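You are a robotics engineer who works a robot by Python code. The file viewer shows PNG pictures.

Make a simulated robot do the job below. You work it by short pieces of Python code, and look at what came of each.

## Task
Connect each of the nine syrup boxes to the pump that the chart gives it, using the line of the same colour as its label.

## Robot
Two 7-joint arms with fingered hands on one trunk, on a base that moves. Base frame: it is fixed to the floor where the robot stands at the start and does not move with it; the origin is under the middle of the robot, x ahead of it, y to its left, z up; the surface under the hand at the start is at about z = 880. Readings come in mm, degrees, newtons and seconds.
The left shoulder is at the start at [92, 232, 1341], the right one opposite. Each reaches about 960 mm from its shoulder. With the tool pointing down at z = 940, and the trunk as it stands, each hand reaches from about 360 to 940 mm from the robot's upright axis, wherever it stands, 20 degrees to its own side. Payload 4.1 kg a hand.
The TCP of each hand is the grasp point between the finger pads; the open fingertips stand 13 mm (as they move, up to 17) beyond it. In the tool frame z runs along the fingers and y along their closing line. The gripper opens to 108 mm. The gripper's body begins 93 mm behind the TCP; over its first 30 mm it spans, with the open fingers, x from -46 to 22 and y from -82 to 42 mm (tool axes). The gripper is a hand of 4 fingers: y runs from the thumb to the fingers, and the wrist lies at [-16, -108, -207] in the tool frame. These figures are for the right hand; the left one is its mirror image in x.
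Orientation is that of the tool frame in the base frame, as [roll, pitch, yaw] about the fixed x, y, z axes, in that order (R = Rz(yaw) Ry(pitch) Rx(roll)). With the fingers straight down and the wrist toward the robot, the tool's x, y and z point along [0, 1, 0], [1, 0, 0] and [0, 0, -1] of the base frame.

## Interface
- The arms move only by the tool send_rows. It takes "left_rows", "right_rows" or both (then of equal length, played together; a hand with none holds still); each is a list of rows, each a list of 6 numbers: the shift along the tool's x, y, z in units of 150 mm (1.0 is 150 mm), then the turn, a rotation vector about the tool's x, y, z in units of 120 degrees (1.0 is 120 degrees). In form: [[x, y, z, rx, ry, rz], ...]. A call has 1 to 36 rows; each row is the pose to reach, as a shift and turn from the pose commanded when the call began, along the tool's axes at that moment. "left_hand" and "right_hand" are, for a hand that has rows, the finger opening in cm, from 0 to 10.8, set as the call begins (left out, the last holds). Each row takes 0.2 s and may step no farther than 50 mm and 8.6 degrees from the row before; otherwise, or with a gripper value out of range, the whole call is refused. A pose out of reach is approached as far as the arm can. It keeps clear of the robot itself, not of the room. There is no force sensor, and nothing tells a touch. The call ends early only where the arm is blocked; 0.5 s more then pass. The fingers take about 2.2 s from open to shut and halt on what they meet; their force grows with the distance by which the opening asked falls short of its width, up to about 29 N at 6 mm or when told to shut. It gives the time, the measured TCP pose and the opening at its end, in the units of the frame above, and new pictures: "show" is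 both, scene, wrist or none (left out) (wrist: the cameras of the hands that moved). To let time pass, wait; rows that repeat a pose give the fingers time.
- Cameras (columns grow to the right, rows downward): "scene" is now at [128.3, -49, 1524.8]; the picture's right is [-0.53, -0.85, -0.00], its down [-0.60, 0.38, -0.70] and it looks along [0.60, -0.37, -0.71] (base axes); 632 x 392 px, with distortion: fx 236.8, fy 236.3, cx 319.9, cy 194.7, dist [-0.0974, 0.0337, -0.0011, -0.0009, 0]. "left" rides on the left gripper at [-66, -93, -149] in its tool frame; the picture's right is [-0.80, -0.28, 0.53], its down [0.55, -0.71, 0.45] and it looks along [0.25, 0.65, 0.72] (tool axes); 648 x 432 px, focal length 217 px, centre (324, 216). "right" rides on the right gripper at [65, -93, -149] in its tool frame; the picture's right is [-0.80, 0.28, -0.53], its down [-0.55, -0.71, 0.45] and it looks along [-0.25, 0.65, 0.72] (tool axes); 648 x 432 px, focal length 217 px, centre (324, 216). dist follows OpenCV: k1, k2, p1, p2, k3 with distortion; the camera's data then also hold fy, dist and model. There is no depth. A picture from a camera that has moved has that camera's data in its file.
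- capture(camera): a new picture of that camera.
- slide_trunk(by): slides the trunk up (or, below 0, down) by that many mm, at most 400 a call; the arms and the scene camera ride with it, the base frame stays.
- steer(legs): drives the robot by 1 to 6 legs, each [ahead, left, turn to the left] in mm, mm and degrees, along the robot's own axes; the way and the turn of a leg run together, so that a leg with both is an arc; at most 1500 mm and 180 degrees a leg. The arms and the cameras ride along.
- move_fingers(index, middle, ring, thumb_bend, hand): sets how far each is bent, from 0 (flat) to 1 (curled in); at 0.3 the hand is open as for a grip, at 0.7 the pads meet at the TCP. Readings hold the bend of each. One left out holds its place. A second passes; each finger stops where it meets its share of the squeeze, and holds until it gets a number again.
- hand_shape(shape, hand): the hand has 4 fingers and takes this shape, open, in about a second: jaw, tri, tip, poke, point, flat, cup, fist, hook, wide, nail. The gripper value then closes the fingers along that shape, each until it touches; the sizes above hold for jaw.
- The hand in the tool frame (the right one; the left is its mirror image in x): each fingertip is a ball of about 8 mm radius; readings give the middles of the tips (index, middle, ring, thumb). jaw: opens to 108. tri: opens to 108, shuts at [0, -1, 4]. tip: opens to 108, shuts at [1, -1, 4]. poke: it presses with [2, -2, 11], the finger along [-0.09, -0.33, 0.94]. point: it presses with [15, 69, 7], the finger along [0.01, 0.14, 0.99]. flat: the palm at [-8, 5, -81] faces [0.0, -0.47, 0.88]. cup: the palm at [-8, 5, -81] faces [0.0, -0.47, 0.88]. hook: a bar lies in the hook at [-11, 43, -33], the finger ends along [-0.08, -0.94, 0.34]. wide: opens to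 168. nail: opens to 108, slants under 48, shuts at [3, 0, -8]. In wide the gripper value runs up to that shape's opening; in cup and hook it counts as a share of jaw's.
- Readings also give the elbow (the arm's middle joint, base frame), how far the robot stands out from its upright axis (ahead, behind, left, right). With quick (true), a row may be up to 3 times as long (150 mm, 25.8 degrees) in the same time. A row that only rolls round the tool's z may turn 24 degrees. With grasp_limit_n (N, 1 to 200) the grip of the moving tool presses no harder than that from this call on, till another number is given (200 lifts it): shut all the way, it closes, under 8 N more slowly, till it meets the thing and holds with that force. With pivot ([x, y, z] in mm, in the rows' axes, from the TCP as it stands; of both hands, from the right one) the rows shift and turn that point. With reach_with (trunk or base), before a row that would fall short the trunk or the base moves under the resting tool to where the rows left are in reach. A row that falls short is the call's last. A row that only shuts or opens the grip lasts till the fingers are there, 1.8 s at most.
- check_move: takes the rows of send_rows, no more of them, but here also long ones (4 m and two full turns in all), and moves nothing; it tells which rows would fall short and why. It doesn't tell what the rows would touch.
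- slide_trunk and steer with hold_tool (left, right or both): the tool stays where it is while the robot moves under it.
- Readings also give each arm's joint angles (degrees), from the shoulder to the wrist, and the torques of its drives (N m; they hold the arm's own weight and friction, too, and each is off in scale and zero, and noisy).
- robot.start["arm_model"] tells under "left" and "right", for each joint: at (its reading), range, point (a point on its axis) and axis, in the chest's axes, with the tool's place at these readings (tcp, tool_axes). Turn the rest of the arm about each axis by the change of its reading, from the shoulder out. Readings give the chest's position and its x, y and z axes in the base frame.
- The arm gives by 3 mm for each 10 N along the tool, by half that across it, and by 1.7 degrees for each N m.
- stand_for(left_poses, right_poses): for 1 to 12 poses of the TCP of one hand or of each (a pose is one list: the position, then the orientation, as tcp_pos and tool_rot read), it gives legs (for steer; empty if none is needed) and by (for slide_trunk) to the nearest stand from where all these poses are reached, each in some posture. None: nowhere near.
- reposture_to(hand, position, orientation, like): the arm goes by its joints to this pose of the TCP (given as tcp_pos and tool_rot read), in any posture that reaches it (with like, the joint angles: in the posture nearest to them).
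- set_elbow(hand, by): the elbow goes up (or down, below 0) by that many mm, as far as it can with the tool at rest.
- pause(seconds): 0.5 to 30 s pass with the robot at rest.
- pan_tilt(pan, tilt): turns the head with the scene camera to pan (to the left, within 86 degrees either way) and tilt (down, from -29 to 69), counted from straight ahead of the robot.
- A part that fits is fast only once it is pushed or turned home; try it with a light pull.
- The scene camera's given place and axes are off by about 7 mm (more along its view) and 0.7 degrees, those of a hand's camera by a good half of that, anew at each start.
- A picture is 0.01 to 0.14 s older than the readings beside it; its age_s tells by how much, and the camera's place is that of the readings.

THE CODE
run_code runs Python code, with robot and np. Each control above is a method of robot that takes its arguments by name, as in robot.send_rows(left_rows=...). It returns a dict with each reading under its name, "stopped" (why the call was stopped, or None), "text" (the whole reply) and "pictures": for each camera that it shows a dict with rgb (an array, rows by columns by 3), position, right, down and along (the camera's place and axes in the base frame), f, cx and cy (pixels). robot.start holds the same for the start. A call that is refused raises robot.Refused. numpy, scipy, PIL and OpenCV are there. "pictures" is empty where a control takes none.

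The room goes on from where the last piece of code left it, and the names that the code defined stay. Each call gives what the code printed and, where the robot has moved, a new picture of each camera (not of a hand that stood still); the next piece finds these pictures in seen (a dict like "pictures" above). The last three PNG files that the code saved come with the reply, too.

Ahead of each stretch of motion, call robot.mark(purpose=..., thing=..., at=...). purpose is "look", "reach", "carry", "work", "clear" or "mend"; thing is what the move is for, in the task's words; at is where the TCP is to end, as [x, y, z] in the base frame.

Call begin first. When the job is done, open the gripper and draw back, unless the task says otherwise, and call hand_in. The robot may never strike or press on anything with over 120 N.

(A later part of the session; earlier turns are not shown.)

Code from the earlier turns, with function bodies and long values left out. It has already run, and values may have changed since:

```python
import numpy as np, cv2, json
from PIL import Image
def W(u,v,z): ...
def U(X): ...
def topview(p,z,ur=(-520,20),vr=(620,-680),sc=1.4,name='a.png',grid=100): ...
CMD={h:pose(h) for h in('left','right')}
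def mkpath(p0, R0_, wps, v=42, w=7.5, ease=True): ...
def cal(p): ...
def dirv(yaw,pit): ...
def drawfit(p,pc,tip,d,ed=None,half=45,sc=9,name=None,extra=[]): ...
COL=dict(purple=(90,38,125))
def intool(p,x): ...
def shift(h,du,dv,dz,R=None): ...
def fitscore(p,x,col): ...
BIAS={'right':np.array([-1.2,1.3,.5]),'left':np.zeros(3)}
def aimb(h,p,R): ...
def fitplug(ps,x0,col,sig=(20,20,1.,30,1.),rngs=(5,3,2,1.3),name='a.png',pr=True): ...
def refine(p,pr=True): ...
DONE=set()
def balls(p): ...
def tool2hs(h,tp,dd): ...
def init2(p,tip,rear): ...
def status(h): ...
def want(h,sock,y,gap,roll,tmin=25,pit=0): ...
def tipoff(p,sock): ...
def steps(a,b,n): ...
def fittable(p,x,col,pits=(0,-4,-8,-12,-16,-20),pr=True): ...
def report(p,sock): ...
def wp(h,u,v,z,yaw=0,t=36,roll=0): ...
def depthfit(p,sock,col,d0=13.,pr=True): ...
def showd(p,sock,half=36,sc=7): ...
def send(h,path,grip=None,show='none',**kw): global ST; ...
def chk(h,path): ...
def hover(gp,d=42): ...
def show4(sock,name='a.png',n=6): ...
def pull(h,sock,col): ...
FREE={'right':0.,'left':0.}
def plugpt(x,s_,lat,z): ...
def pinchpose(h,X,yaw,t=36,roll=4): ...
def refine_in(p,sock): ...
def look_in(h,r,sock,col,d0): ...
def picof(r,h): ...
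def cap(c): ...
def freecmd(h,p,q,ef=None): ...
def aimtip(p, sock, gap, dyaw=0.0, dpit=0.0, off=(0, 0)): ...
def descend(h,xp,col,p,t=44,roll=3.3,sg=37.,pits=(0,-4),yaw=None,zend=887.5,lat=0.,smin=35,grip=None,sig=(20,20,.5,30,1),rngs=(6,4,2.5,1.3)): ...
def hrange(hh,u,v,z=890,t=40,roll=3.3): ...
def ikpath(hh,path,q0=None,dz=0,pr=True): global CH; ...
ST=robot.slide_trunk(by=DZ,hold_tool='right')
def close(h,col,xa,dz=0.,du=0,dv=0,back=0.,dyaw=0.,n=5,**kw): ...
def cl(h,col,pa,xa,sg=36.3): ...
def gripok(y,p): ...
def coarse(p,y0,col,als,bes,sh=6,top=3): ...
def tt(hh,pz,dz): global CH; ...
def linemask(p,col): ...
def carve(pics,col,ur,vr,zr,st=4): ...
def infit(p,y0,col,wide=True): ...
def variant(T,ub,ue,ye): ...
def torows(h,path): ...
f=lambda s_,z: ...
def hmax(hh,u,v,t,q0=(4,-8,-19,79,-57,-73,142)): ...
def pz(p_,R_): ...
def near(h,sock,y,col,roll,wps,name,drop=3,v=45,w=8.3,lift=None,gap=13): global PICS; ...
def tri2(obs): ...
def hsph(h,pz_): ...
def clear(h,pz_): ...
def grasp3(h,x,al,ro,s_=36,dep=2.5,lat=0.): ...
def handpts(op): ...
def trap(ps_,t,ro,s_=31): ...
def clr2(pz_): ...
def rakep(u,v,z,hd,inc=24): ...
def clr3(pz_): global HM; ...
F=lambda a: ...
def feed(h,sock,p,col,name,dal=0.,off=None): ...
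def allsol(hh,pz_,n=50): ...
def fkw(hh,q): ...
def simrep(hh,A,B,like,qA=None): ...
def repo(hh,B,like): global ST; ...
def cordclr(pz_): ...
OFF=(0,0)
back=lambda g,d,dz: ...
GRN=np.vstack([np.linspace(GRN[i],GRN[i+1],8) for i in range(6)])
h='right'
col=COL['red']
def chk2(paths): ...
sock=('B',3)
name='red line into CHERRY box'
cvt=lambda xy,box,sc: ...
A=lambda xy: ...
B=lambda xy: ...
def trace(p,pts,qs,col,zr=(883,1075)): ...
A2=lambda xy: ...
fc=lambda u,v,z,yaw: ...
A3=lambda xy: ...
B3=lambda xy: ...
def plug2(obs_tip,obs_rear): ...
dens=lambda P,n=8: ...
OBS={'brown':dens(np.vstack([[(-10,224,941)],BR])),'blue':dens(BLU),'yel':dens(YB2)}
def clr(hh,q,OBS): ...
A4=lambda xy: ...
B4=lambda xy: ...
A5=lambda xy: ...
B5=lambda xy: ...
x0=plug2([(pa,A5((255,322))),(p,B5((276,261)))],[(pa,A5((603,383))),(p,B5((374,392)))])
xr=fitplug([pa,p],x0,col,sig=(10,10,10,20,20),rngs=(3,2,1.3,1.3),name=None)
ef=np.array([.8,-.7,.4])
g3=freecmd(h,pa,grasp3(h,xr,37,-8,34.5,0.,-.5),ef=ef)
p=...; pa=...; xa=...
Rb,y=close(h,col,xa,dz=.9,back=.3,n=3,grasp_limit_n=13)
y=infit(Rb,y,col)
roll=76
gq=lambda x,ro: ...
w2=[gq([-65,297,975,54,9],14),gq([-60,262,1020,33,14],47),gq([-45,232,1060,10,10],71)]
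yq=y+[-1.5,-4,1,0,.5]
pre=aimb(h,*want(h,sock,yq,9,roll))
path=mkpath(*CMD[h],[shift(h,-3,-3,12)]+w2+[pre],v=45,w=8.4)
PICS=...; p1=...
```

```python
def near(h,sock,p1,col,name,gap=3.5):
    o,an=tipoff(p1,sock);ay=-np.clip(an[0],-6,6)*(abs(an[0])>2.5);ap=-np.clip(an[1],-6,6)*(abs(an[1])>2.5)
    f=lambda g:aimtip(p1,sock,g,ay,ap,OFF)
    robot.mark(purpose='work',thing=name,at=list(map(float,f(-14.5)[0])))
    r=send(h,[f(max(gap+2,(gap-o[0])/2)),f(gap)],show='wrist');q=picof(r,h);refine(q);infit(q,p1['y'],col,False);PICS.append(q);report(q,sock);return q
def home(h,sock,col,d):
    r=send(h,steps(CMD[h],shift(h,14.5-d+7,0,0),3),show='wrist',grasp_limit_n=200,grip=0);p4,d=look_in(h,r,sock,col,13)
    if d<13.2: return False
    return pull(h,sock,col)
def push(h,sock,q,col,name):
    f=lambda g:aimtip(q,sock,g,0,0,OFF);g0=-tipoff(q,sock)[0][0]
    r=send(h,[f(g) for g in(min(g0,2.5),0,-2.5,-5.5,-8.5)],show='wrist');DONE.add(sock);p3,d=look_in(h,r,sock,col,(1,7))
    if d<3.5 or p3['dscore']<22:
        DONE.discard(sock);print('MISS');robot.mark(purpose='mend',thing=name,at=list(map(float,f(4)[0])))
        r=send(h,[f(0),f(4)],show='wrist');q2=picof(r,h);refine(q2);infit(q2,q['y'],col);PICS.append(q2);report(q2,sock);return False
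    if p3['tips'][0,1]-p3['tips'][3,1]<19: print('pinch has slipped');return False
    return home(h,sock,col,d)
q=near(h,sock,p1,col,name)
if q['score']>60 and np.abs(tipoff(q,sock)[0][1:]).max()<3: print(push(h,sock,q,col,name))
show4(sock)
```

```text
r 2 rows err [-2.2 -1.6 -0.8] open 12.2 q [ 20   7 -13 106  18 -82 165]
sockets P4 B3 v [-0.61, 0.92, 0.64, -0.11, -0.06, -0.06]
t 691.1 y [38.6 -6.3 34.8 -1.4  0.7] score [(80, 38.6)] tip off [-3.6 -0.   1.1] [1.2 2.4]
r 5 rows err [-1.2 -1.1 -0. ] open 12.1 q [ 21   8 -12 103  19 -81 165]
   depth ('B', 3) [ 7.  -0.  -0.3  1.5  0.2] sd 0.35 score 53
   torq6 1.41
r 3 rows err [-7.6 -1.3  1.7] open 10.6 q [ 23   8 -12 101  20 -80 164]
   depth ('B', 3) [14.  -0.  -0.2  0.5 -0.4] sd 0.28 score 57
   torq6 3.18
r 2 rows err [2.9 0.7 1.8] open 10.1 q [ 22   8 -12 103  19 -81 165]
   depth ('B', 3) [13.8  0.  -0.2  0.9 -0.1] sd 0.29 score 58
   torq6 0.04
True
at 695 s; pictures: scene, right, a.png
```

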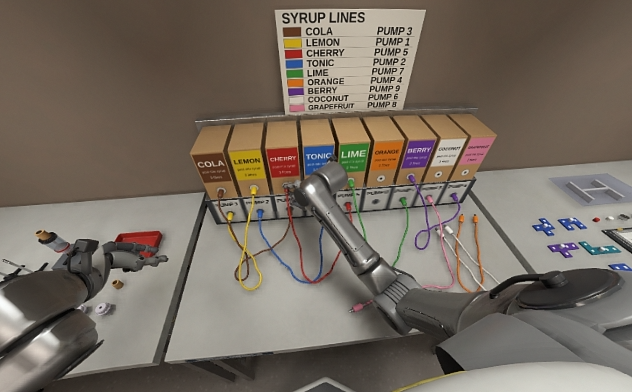

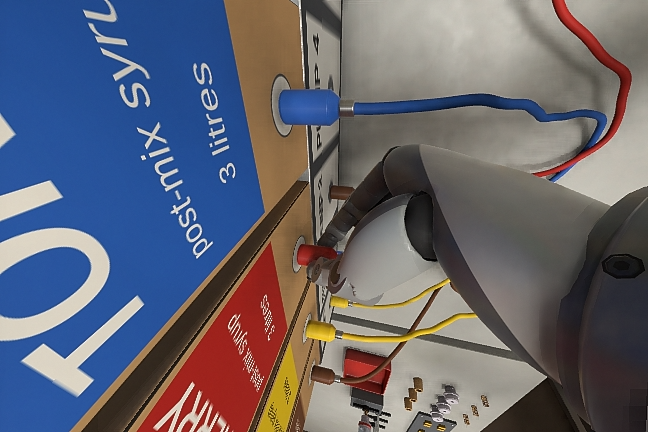

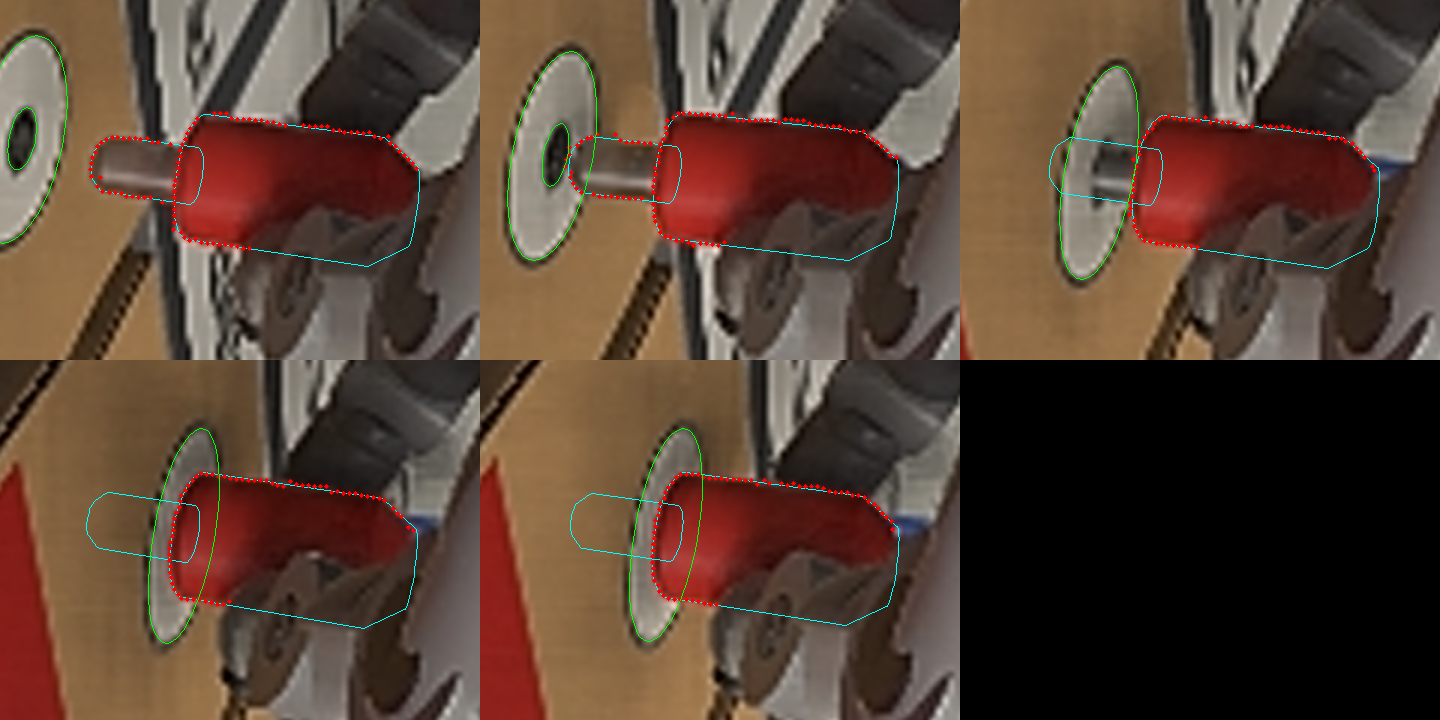

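```python
c=shift(h,2.5,0,0);a=shift(h,-14,-20,7)
print(clr(h,a,OBS))
robot.mark(purpose='clear',thing=name,at=list(map(float,a[0])))
r=send(h,[c,c,c,shift(h,-3,-9,2),a],grip=3.3,show='wrist');p=picof(r,h);refine_in(p,sock);d=depthfit(p,sock,col)
depthfit(p,('B',4),COL['blue']);depthfit(p,('P',3),COL['brown'])
Image.fromarray(np.hstack([showd(p,sock,sc=7),showd(p,sock,sc=7)])).save('c.png')
```

```text
{'brown': (97, 5), 'blue': (7, 9), 'yel': (120, 0), 'table': (149, 7), 'rack': (26, 0)}
r 5 rows err [ 0.3 -1.6  0.2] open 34.5 q [ 19   9 -12 107  21 -83 165]
   depth ('B', 3) [14.2  0.2 -0.3 -0.4  0.7] sd 0.29 score 69
   depth ('B', 4) [13.9  0.5  0.   0.8 -0.9] sd 0.24 score 116
   depth ('P', 3) [14.2 -0.2 -0.1  1.  -1.4] sd 0.41 score 38
at 697 s; pictures: scene, right, c.png
```

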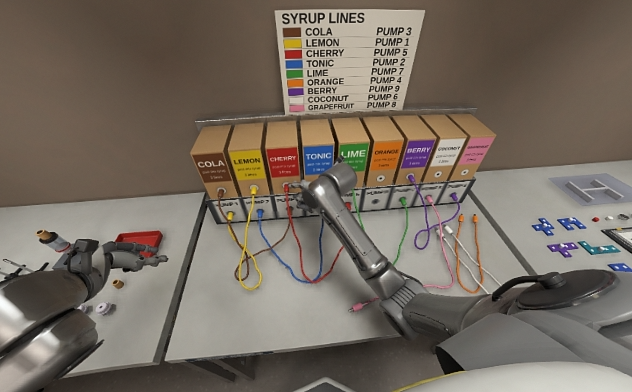

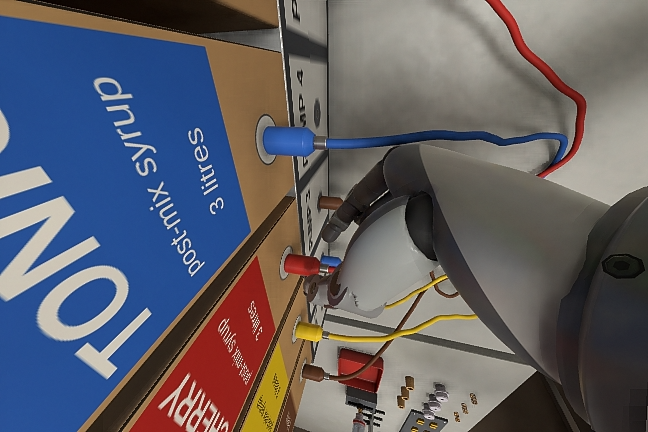

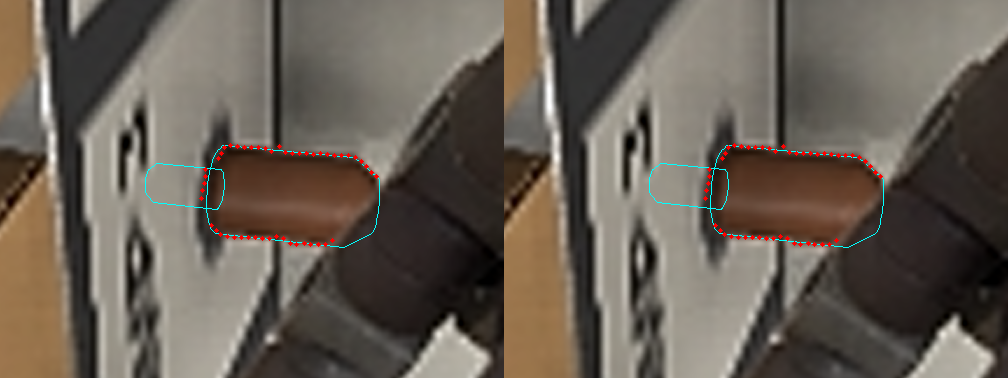

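```python
OBS['green']=GRN;OBS['purple']=dens(np.array([(-10,-224,1061),(-60,-228,1055),(-110,-255,1000),(-150,-270,940),(-190,-250,895)],float))
OBS['redB']=dens(np.array([(-10,224,1061),(-60,224,1057),(-120,215,1030),(-200,190,965),(-270,150,900)],float))
look=wp(h,-225,-395,1000,11,43,3)
path=mkpath(*CMD[h],[shift(h,-22,-6,32),wp(h,-120,150,1135,0,40,52),wp(h,-215,-120,1130,4,42,18),wp(h,-235,-350,1060,9,43,5),look],v=46,w=8.3)
print([min((v[0],k) for k,v in clr(h,q,OBS).items()) for q in path])
if chk(h,path):
    robot.mark(purpose='reach',thing='white line, right end',at=list(map(float,W(-142,-378,890))))
    r=send(h,path,grip=2.6,show='both');ph=picof(r,h);refine(ph);status(h);ps=cap('scene');refine(ps)
    Image.fromarray(ph['rgb']).resize((1296,864),Image.LANCZOS).save('a.png');topview(cal(ps),886,ur=(-500,20),vr=(200,-620),sc=2,name='b.png')
```

```text
[(15, 'blue'), (34, 'blue'), (50, 'blue'), (63, 'blue'), (69, 'blue'), (84, 'blue'), (94, 'green'), (97, 'green'), (115, 'green'), (138, 'green'), (162, 'green'), (162, 'purple'), (153, 'purple'), (149, 'purple'), (151, 'purple'), (148, 'purple'), (142, 'purple'), (123, 'table'), (110, 'table')]
19 every row is in reach
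r 19 rows err [-0.8  0.   1.4] open 25.7 q [-21  18  30 114   2 -56  91]
sockets B8 B9 v [0.28, 0.31, 0.49, -0.01, 0.07, -0.05]
pinch [-225.8 -395.  1001.4] [[0.6, 19.8, 4.1], [-9.5, -3.9, -49.7], [-27.6, -6.4, -59.1], [-0.9, -21.1, 2.8]] [0.31, 8.65, 3.39, 8.01, -0.85, 0.75, 0.12] t 702.0
sockets P4 P6 B6 B8 B9 v [0.12, -0.02, 0.14, -0.0, 0.01, 0.01]
at 702 s; pictures: scene, right, a.png, b.png
```

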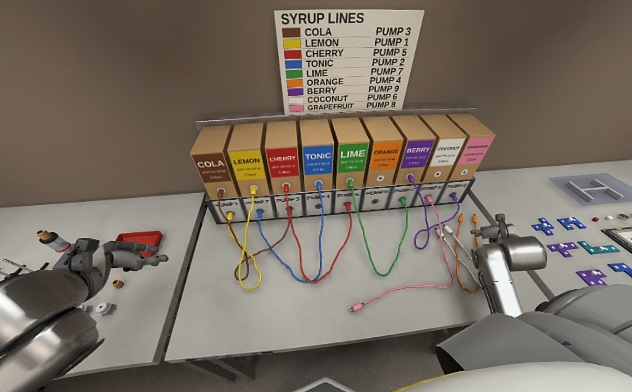

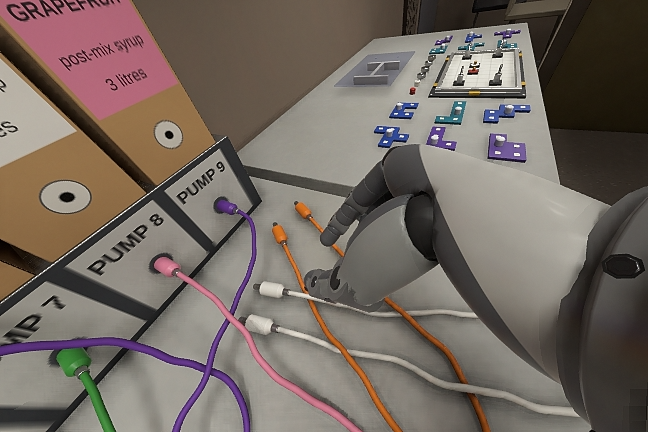

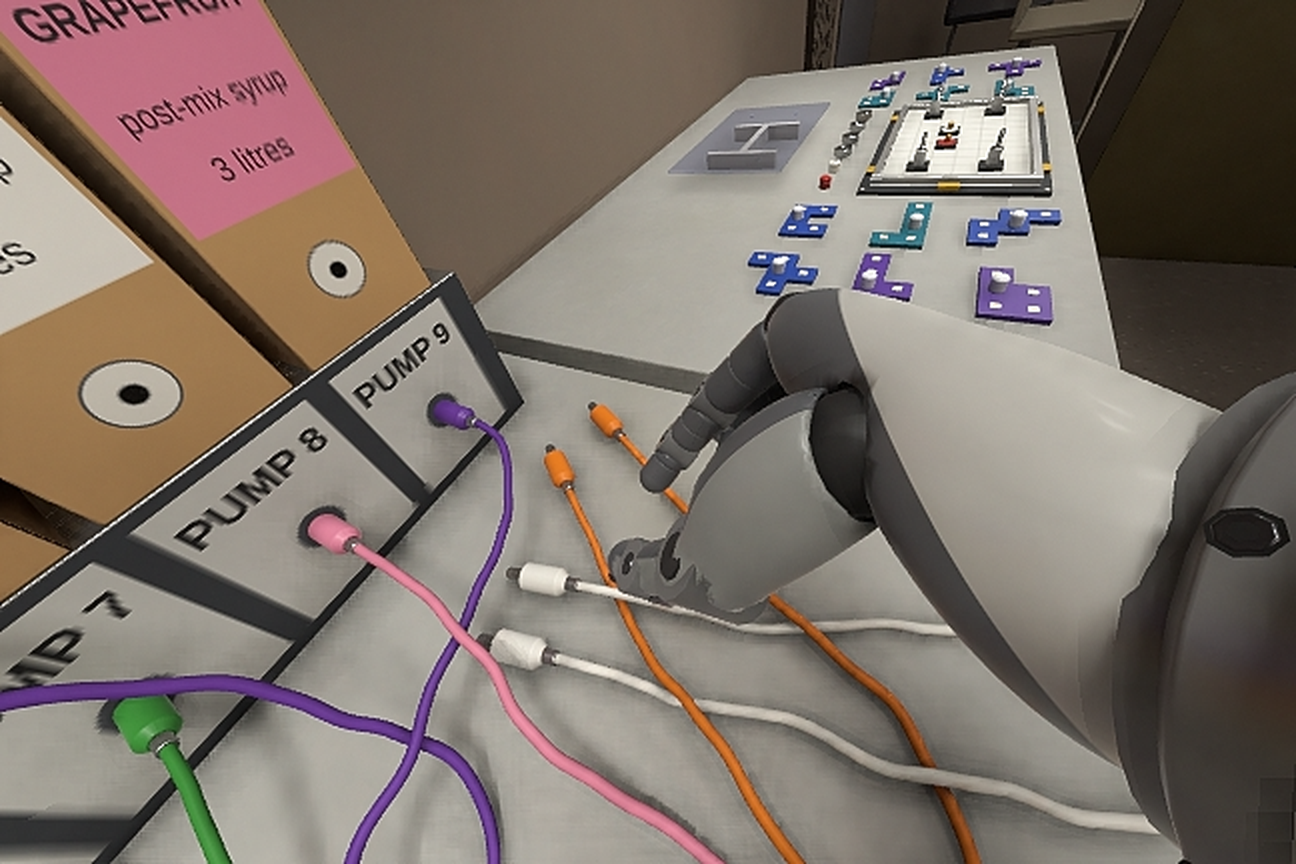

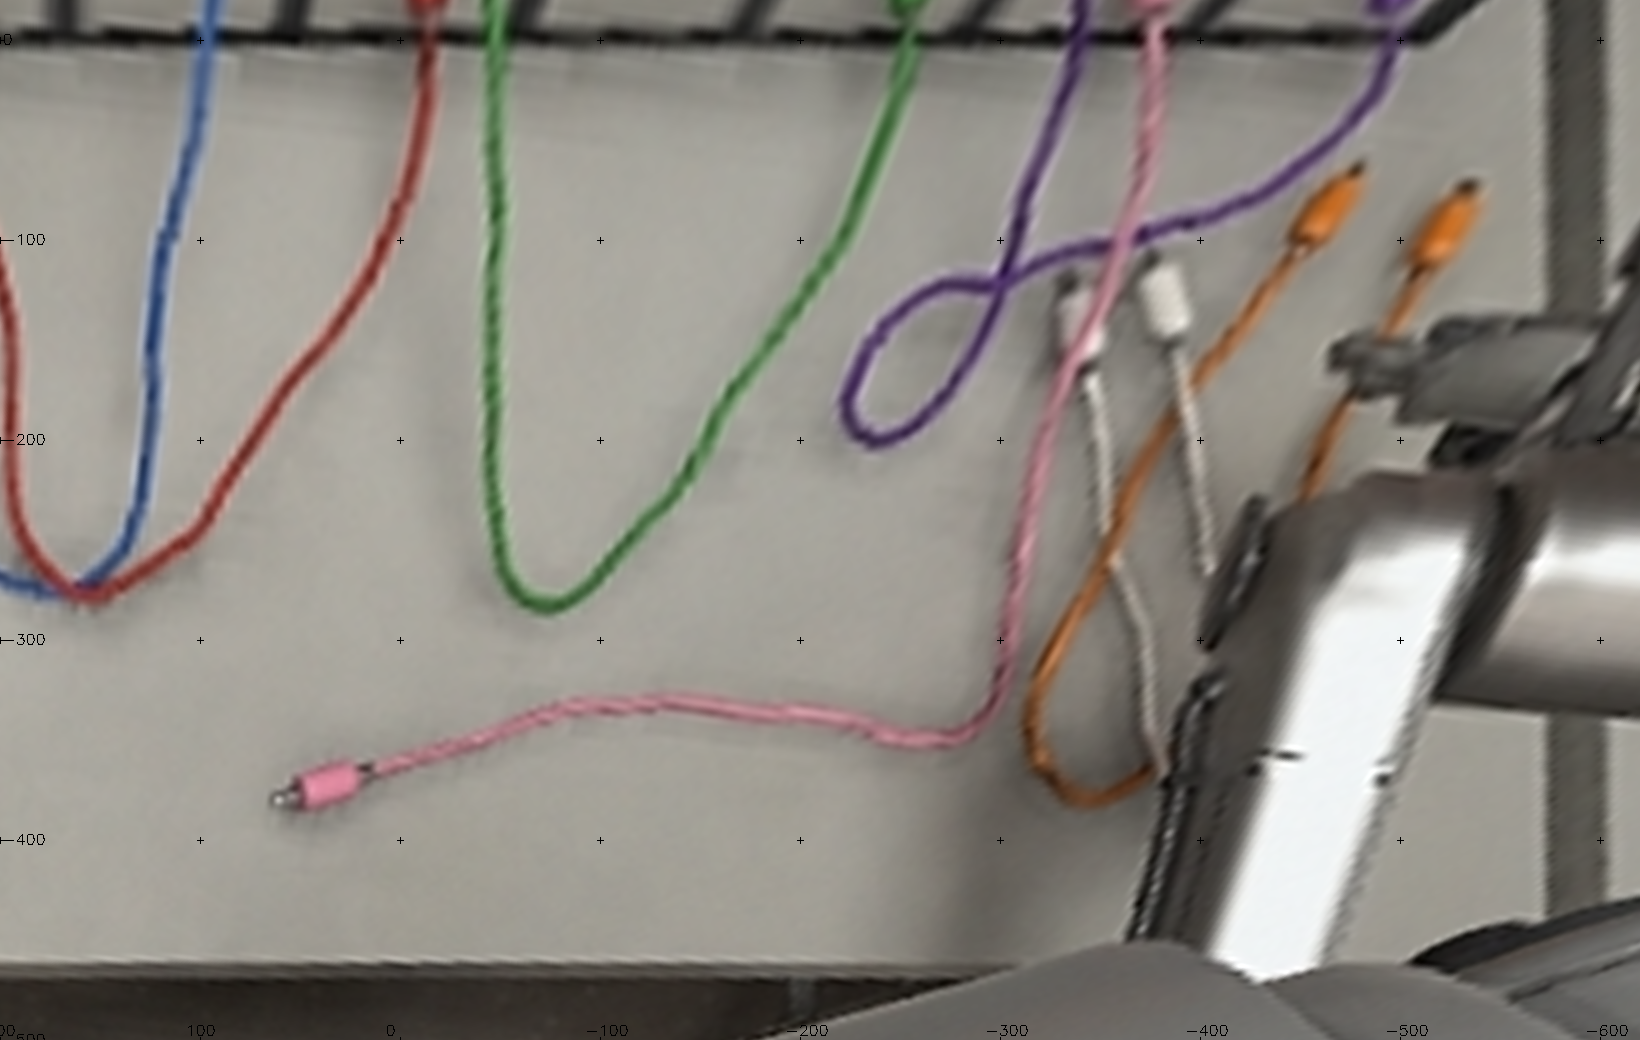

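```python
h='right'
XW={}
for nm,tip,rear,c_ in[('Wr',(253.5,286.5),(290,292),None),('Wl',(240,321),(279,329),None),('Ol',(274.5,222.5),(285,246),COL['orange']),('Or',(295,201),(311,219),COL['orange'])]:
    x=fitplug([ph],init2(ph,tip,rear),c_,sig=(20,20,.3,30,1),rngs=(3,2,1.3),name=None,pr=False);XW[nm]=x;print(nm,x,round(fitscore(ph,x,c_)))
Image.fromarray(np.hstack([drawfit(ph,cal(ph),W(*x[:3]),dirv(*x[3:]),half=30,sc=7) for x in XW.values()])).save('a.png')
depthfit(ph,('P',8),COL['pink']);depthfit(ph,('P',9),COL['purple'])
print('pink');PK=trace(ph,[(185,277),(207,294),(228,314),(246,333),(258,358),(290,387),(330,411)],[ps],COL['pink'],(883,960))
print('purple');PU=trace(ph,[(247,217),(254,240),(250,275),(236,302),(222,327),(210,362)],[ps],COL['purple'],(883,960))
```

```text
Wr [-106.8 -370.2  889.6   14.7   -0.5] 63
Wl [-118.3 -328.   889.6   14.1   -0.3] 67
Ol [ -66.3 -474.6  889.7  -35.7    0.1] 51
Or [ -74.6 -530.4  889.7  -28.5    0. ] 48
   depth ('P', 8) [14.4  0.4  0.  -0.5  1.6] sd 0.91 score 51
   depth ('P', 9) [13.4  0.1 -0.1 -2.9  0.3] sd 0.93 score 41
pink
[([-52, -335, 940], 0.5)]
[([-97, -332, 940], 0.5)]
[([-132, -326, 933], 0.6)]
[([-159, -321, 926], 0.5)]
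[([-183, -309, 922], 0.6)]
[([-220, -304, 910], 0.5)]
[([-258, -305, 892], 0.5)]
purple
[]
[]
[]
[([-128, -340, 929], 0.3)]
[([-137, -314, 936], 0.2)]
[([-136, -283, 916], 0.7)]
at 702 s; pictures: a.png
```

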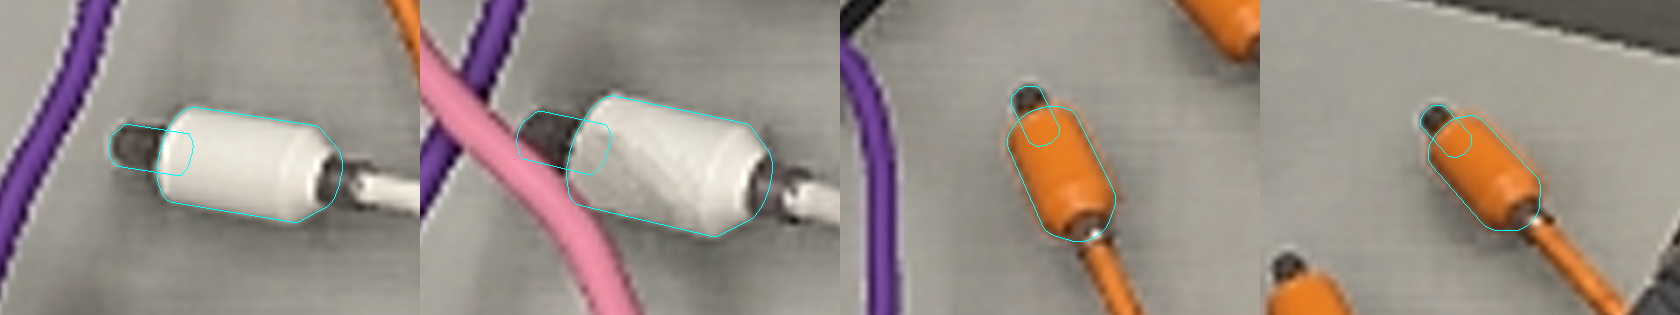

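```python
col=None;BIAS['right']=np.array([-.8,0,1.])
def descend2(h,x,col,p,t=43,roll=2.,sg=36.5,zend=886.8,yaw=None,lat=0.,grip=None,pre=[],pits=(0,-4)):
    f=lambda s_,z:freecmd(h,p,pinchpose(h,plugpt(x,s_,lat,z),x[3] if yaw is None else yaw,t,roll))
    path=mkpath(*CMD[h],pre+[f(sg+16,912)],v=32,ease=False)+[f(sg+7,902),f(sg,893.5),f(sg,890.5),f(sg,zend)]
    r=send(h,path,grip=grip,show='wrist');status(h)
    pa=picof(r,h);refine(pa,False);xa=fitplug([pa],x,col,sig=(20,20,.5,30,1),rngs=(4,2.5,1.3),name=None,pr=False);xa=fittable(pa,xa,col,pits=pits);pa['yy']=tool2hs(h,*intool(pa,xa));print('plug',xa,'in hand',pa['yy'])
    Image.fromarray(drawfit(pa,cal(pa),W(*xa[:3]),dirv(*xa[3:]),half=50,sc=7,extra=balls(pa))).save('a.png');return pa,xa
pa,xa=descend2(h,XW['Wr'],col,ph,t=41,roll=2)
```

```text
r 8 rows err [-1.3 -1.4  2.9] open 25.9 q [ -9  18  26  88  -5 -40  89]
pinch [-143.2 -381.6  890.3] [[0.6, 19.8, 4.1], [-9.5, -3.9, -49.7], [-27.6, -6.4, -59.1], [-0.9, -21.1, 2.8]] [2.19, 8.54, 2.07, 6.46, -0.66, 0.16, -0.04] t 704.0
[(0, 104), (-4, 104)]
plug [-106.2 -371.9  888.7   12.2   -3.9] in hand [45.1  2.7 36.7 -3.   0.4]
at 704 s; pictures: scene, right, a.png
```

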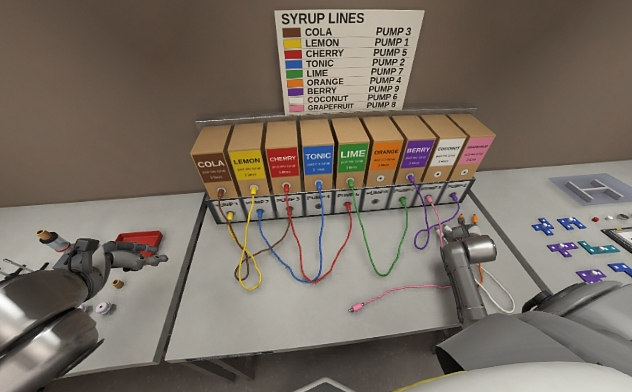

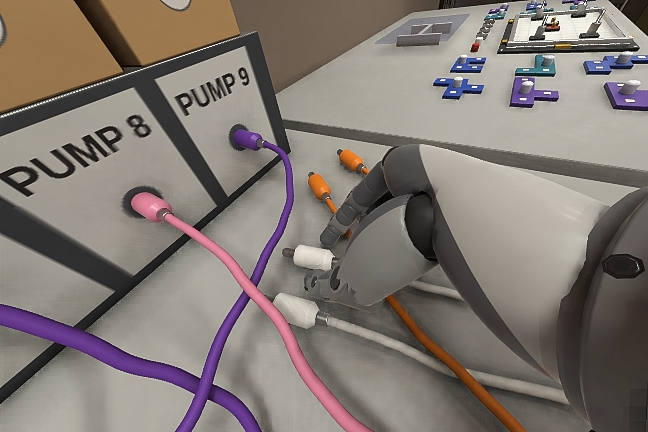

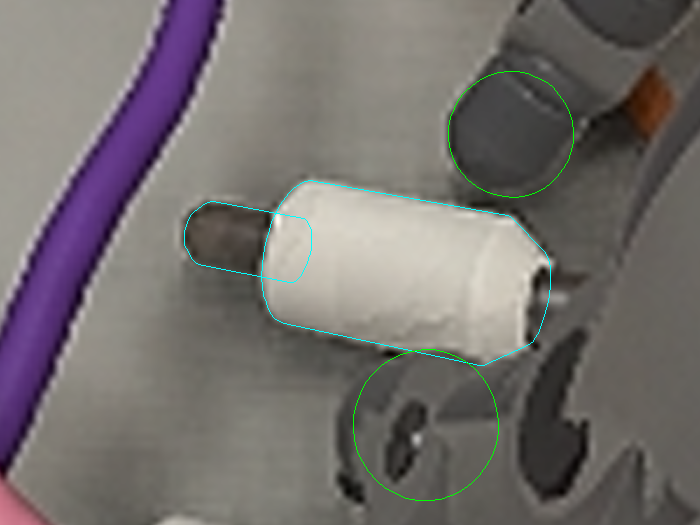

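```python
def cl(h,col,pa,xa,sg=35.5,F=13,dz=None):
    yy=pa['yy'];m=(-1 if h=='right' else 1);lat=(yy[3]+1)*.6*m;a=np.radians(xa[3])
    return close(h,col,xa,dz=float(np.clip(-1.0+yy[4]*.6,-3,0)) if dz is None else dz,back=float(np.clip((sg-yy[2])*1.1+.5,-3,4.5)),du=-np.sin(a)*lat,dv=np.cos(a)*lat,dyaw=m*yy[1]*.85 if abs(yy[1])>3 else 0,n=4,grasp_limit_n=F)
Rb,y=cl(h,col,pa,xa)
y=infit(Rb,y,col);print(y,Rb['score'],Rb['tips'][[0,3]])
```

```text
r 4 rows err [-1.1 -0.7  3.3] open 14.4 q [ -9  17  26  88  -5 -40  89]
pinch [-142.4 -379.5  890. ] [[0.8, 13.7, 4.1], [-8.5, -3.9, -53.9], [-26.4, -7.3, -61.2], [0.0, -13.3, 2.9]] [1.06, 8.12, 1.71, 6.79, -0.55, 0.18, -0.08] t 705.2
in hand [44.5  0.9 35.6 -0.8  1.4] [(90, 44.5)] hrel 1.0
[43.9  1.2 35.4 -1.   1.5] 96.09368983926123 [[  0.8  13.7   4.1]
 [  0.  -13.3   2.9]]
at 705 s; pictures: scene, right, b.png
```

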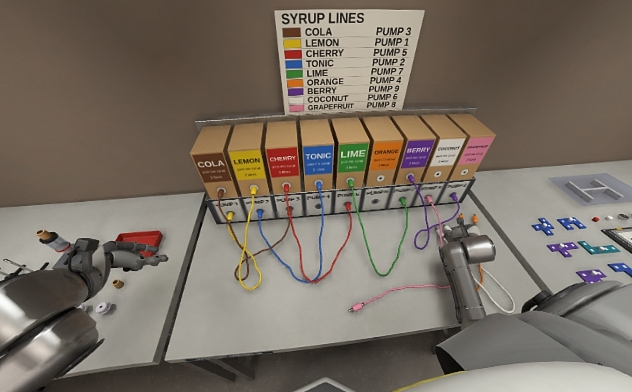

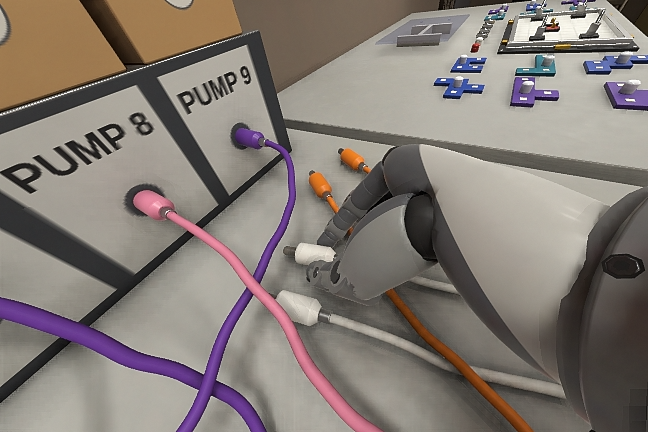

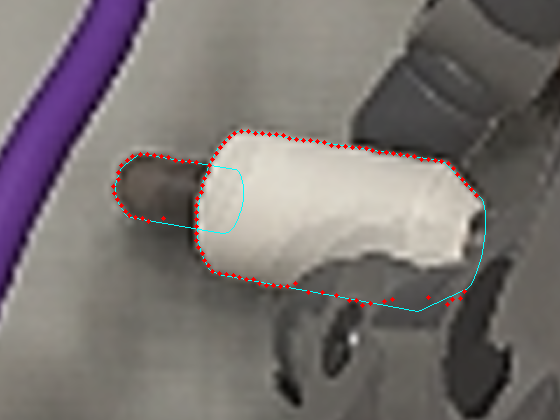

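```python
e=aimb(h,*wp(h,-213,-416,891,-13,42,0))
path=mkpath(*CMD[h],[shift(h,-4,-1,17),wp(h,-178,-397,907,2,42,0),wp(h,-208,-414,903,-11,42,0),e],v=22,w=7)
if chk(h,path):
    robot.mark(purpose='carry',thing='white line, right end laid off the orange line',at=list(map(float,e[0])))
    r=send(h,path,show='both');p1=picof(r,h);refine(p1);y2=infit(p1,y,col);print(y2,p1['score'],p1['tips'][[0,3]]);status(h)
    Image.fromarray(p1['rgb']).resize((1296,864),Image.LANCZOS).save('a.png')
```

```text
8 every row is in reach
r 8 rows err [0.3 0.7 0.8] open 12.7 q [-11  11  28  90 -32 -53 121]
sockets  v 0
[41.2 -0.7 35.7 -1.1  1.2] 102.88590600718314 [[  1.3  14.6   5.2]
 [ -0.9 -15.4   3.7]]
pinch [-211.8 -415.3  890.8] [[1.3, 14.6, 5.2], [-9.3, -3.1, -63.8], [-26.8, -4.2, -71.4], [-0.9, -15.4, 3.7]] [1.03, 6.78, 1.23, 7.69, -0.57, -0.1, 0.02] t 707.4
at 707 s; pictures: scene, right, a.png
```

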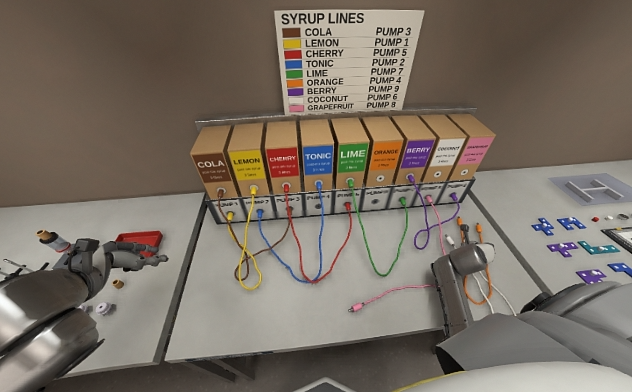

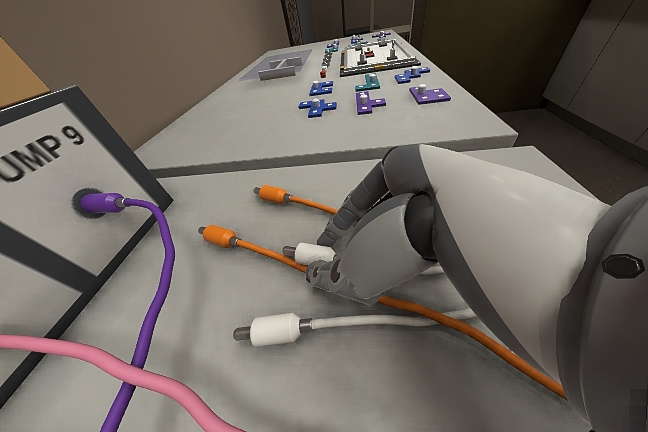

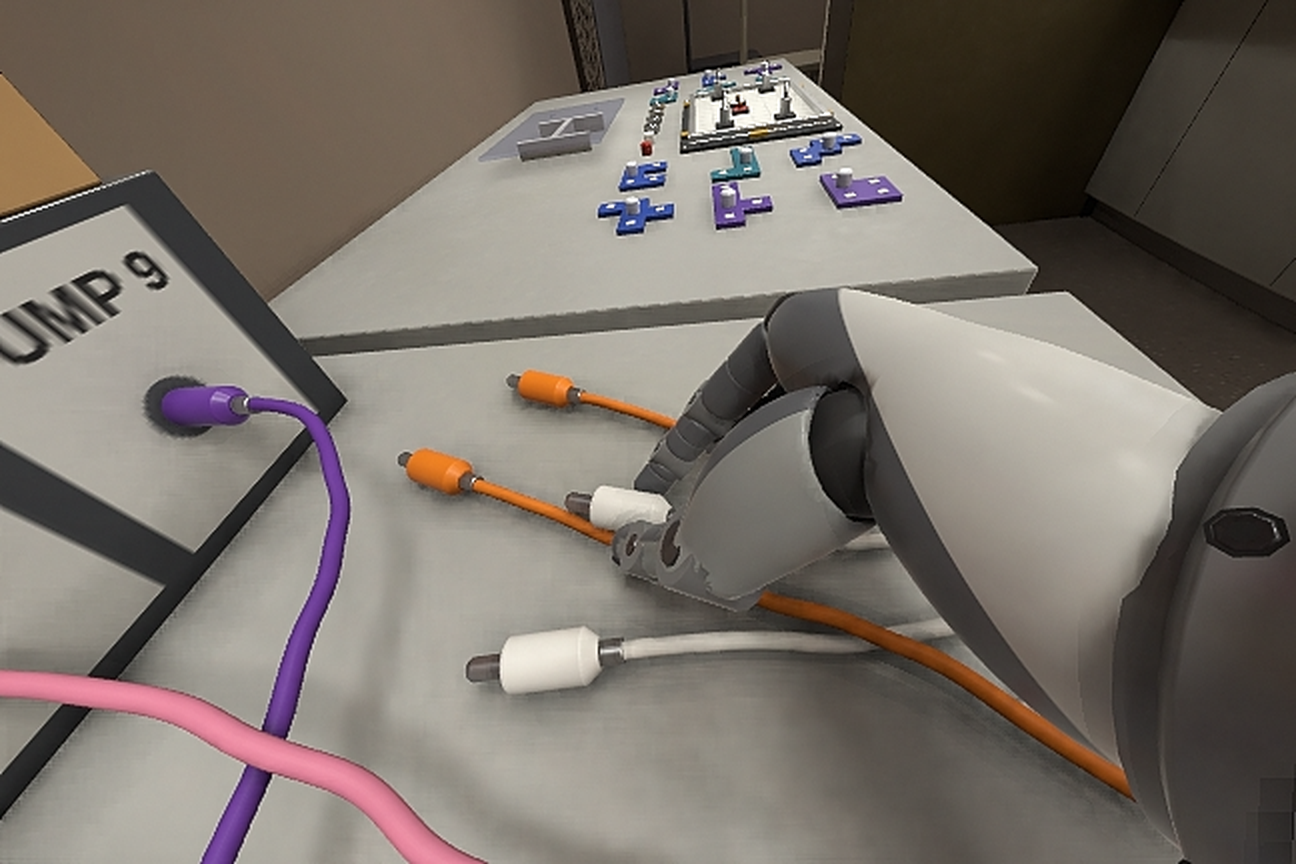

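```python
co=COL['orange']
xo=fitplug([p1],init2(p1,(199,229),(238,242)),co,sig=(20,20,.3,30,1),rngs=(3,2,1.3),name=None);print(fitscore(p1,xo,co))
gp=pinchpose(h,plugpt(xo,36,0,890),xo[3],41,2)
robot.mark(purpose='clear',thing='white line, right end',at=list(map(float,hover(gp,45)[0])))
c=CMD[h];path=[c,c,c]+mkpath(*c,[shift(h,-3,0,24),hover(gp,42)],v=24,w=6)
if chk(h,path):
    r=send(h,path,grip=2.7,show='both');ph=picof(r,h);refine(ph);status(h)
    xo=fitplug([ph],xo,co,sig=(20,20,.5,30,1),rngs=(8,6,4,2.5,1.3),name=None);xo=fittable(ph,xo,co,pits=(0,-4));print(xo,fitscore(ph,xo,co))
    Image.fromarray(ph['rgb']).resize((1296,864),Image.LANCZOS).save('a.png')
```

```text
plug [ -79.5 -453.5  889.6  -20.7   -0.5] med 0.08 n 91
81.19139575966408
10 every row is in reach
r 10 rows err [-0.2 -0.5  1.3] open 29.0 q [  1  16  28  82 -32 -64 123]
sockets  v 0
pinch [-139.5 -432.5  922.9] [[0.2, 22.6, 4.1], [-9.9, -4.1, -50.6], [-27.0, -8.2, -60.2], [-0.7, -23.0, 2.8]] [5.23, 9.41, 1.06, 8.84, -1.05, 0.5, 0.14] t 710.6
plug [ -80.5 -452.9  889.4  -21.9   -0.2] med 0.08 n 100
[(0, 92), (-4, 82)]
[ -80.6 -452.8  889.7  -22.2    0. ] 91.66280983502556
at 711 s; pictures: scene, right, a.png
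```

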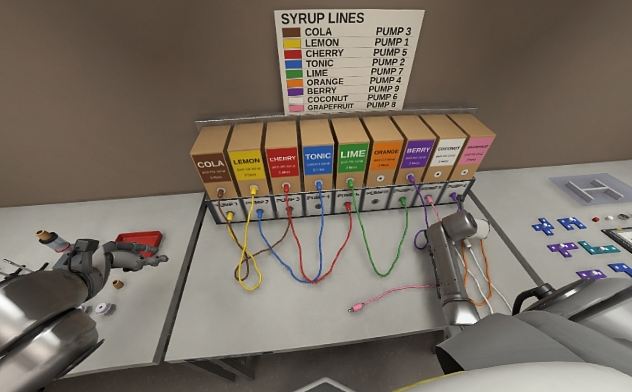

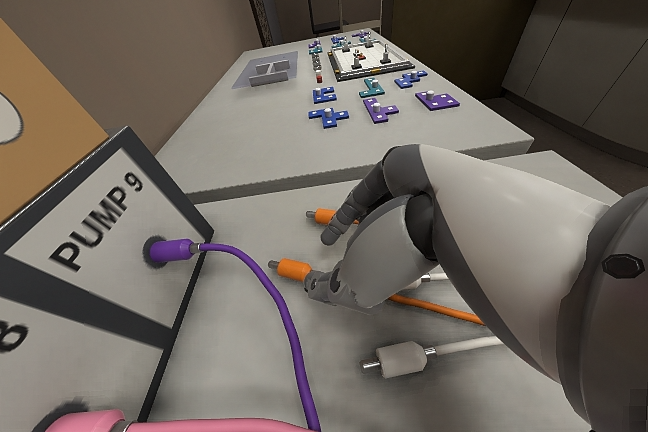

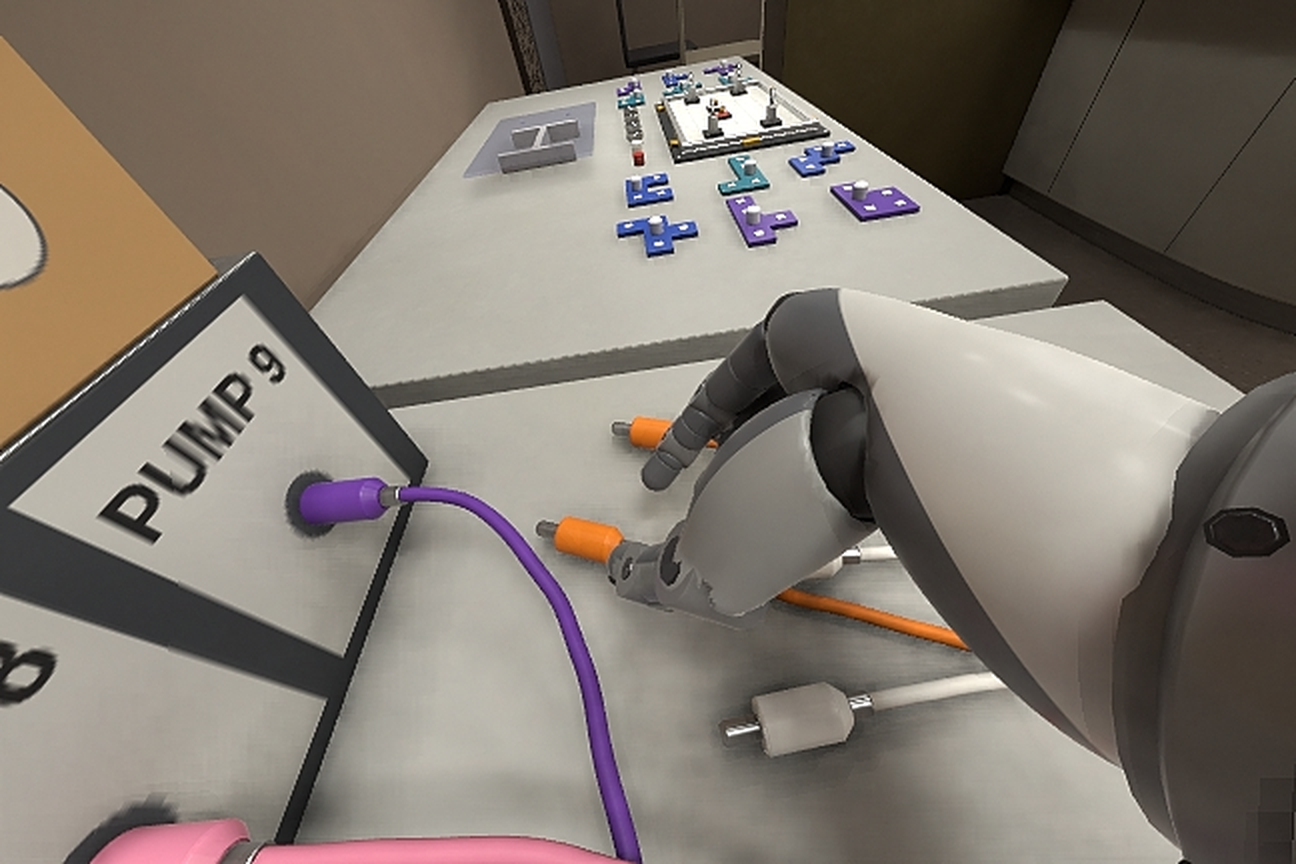

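```python
col=co;BIAS['right']=np.array([-.5,-.7,1.])
robot.mark(purpose='reach',thing='orange line, left end',at=list(map(float,gp[0])))
pa,xa=descend2(h,xo,col,ph,t=42,roll=2)
```

```text
r 5 rows err [-0.4 -0.   4.2] open 28.0 q [  5  18  28  69 -36 -57 131]
pinch [-114.3 -440.9  890.4] [[0.3, 19.6, 4.1], [-9.9, -4.1, -50.6], [-27.0, -8.2, -60.2], [-0.7, -23.0, 2.8]] [4.5, 8.54, 0.84, 6.14, -0.29, -0.4, -0.3] t 712.0
[(0, 106), (-4, 102)]
plug [ -82.  -451.2  889.7  -22.4   -0. ] in hand [42.3  0.2 34.6 -3.2  1. ]
at 712 s; pictures: scene, right, a.png
```

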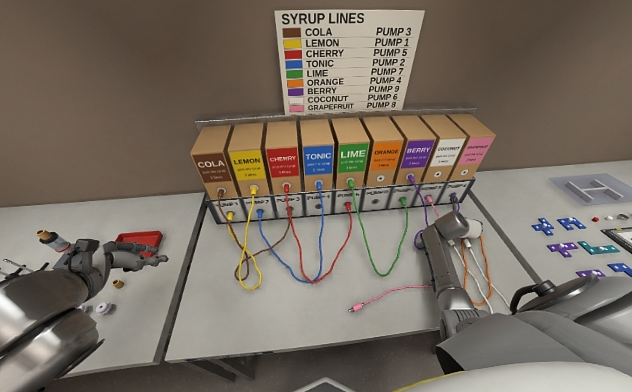

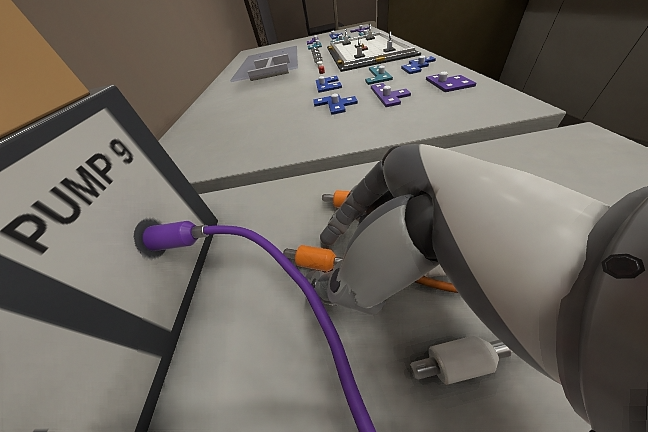

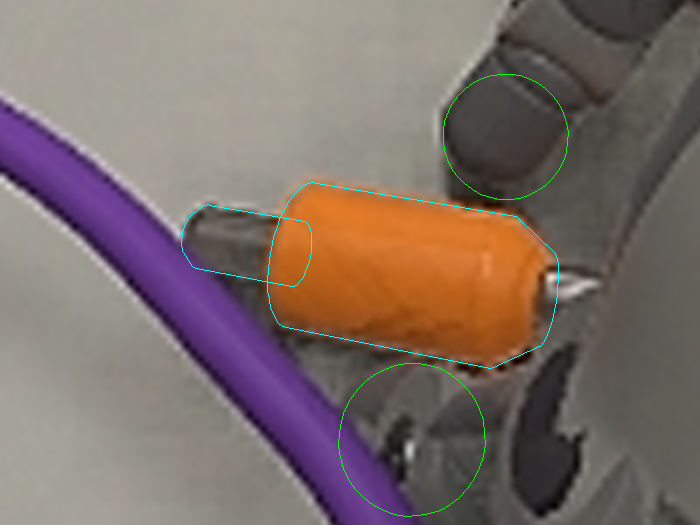

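```python
Rb,y=cl(h,col,pa,xa)
y=infit(Rb,y,col);print(y,Rb['score'],Rb['tips'][[0,3]])
sock=('P',4);roll=52;name='orange line into PUMP 4'
OBS['pink']=dens(np.vstack([[(-10,-336,941)],PK]));OBS['purple9']=dens(np.array([(-10,-448,941),(-60,-447,940),(-92,-430,935),(-112,-390,930),(-126,-340,925),(-136,-283,916)],float))
OBS['redP']=dens(np.array([(-10,0,941),(-60,0,938),(-130,10,915),(-200,70,893),(-250,105,890)],float))
w2=[shift(h,-8,3,12),wp(h,-158,-424,925,-15,42,4),wp(h,-205,-380,975,2,42,12),wp(h,-255,-265,1002,24,42,22),wp(h,-290,-110,1010,38,42,30),wp(h,-262,30,1010,30,42,42),wp(h,-150,86,970,11,41,50)]
yq=y+[-2,-3,.5,0,0];BIAS['right']=np.array([0,-.7,.3])
pre=aimb(h,*want(h,sock,yq,10,roll));path=mkpath(*CMD[h],w2+[pre],v=46,w=8.3)
for q in path: print(U(q[0]).round(),sorted((v[0],k,v[1]) for k,v in clr(h,q,OBS).items())[:2])
chk(h,path)
```

```text
r 4 rows err [ 1.1 -0.1  3.6] open 20.2 q [  5  18  28  69 -37 -57 131]
pinch [-113.6 -439.2  889.4] [[0.6, 12.9, 2.3], [-9.0, -3.1, -62.7], [-26.9, -5.7, -69.9], [0.7, -14.9, 2.1]] [4.03, 7.45, 0.56, 5.83, -0.14, -0.54, -0.18] t 713.3
in hand [41.8 -3.9 36.2 -1.2  0.2] [(68, 41.8)] hrel -1.2
[43.7 -0.8 36.  -1.8  0.5] 76.54101695384225 [[  0.6  12.9   2.3]
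 [  0.7 -14.9   2.1]]
[-128. -436.  903.] [(5, 'purple9', 2), (10, 'table', 5)]
[-155. -428.  923.] [(28, 'purple9', 1), (30, 'table', 5)]
[-180. -413.  948.] [(52, 'purple9', 0), (53, 'table', 5)]
[-199. -395.  969.] [(67, 'pink', 0), (73, 'table', 5)]
[-215. -369.  983.] [(70, 'pink', 0), (86, 'table', 5)]
[-233. -333.  994.] [(75, 'pink', 5), (96, 'table', 5)]
[-249. -293. 1001.] [(72, 'pink', 5), (100, 'purple', 5)]
[-261. -251. 1006.] [(86, 'pink', 5), (100, 'purple', 5)]
[-272. -208. 1009.] [(108, 'table', 5), (111, 'pink', 6)]
[-281. -165. 1011.] [(109, 'table', 5), (135, 'purple', 6)]
[-289. -121. 1012.] [(109, 'table', 5), (119, 'green', 0)]
[-293.  -77. 1012.] [(88, 'green', 5), (108, 'table', 5)]
[-288.  -33. 1012.] [(56, 'green', 5), (107, 'table', 5)]
[-275.    9. 1011.] [(38, 'green', 5), (106, 'table', 5)]
[-246.   39. 1008.] [(22, 'green', 6), (87, 'blue', 0)]
[-210.   60.  994.] [(3, 'green', 7), (47, 'blue', 0)]
[-172.   76.  978.] [(-3, 'green', 8), (18, 'blue', 0)]
[-132.   88.  964.] [(-5, 'green', 9), (7, 'blue', 2)]
[-91.  99. 952.] [(-1, 'blue', 3), (6, 'green', 15)]
[-63. 106. 945.] [(0, 'blue', 4), (14, 'green', 15)]
[-49. 110. 941.] [(-7, 'blue', 4), (21, 'green', 15)]
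21 every row is in reach
at 713 s; pictures: scene, right, b.png
```

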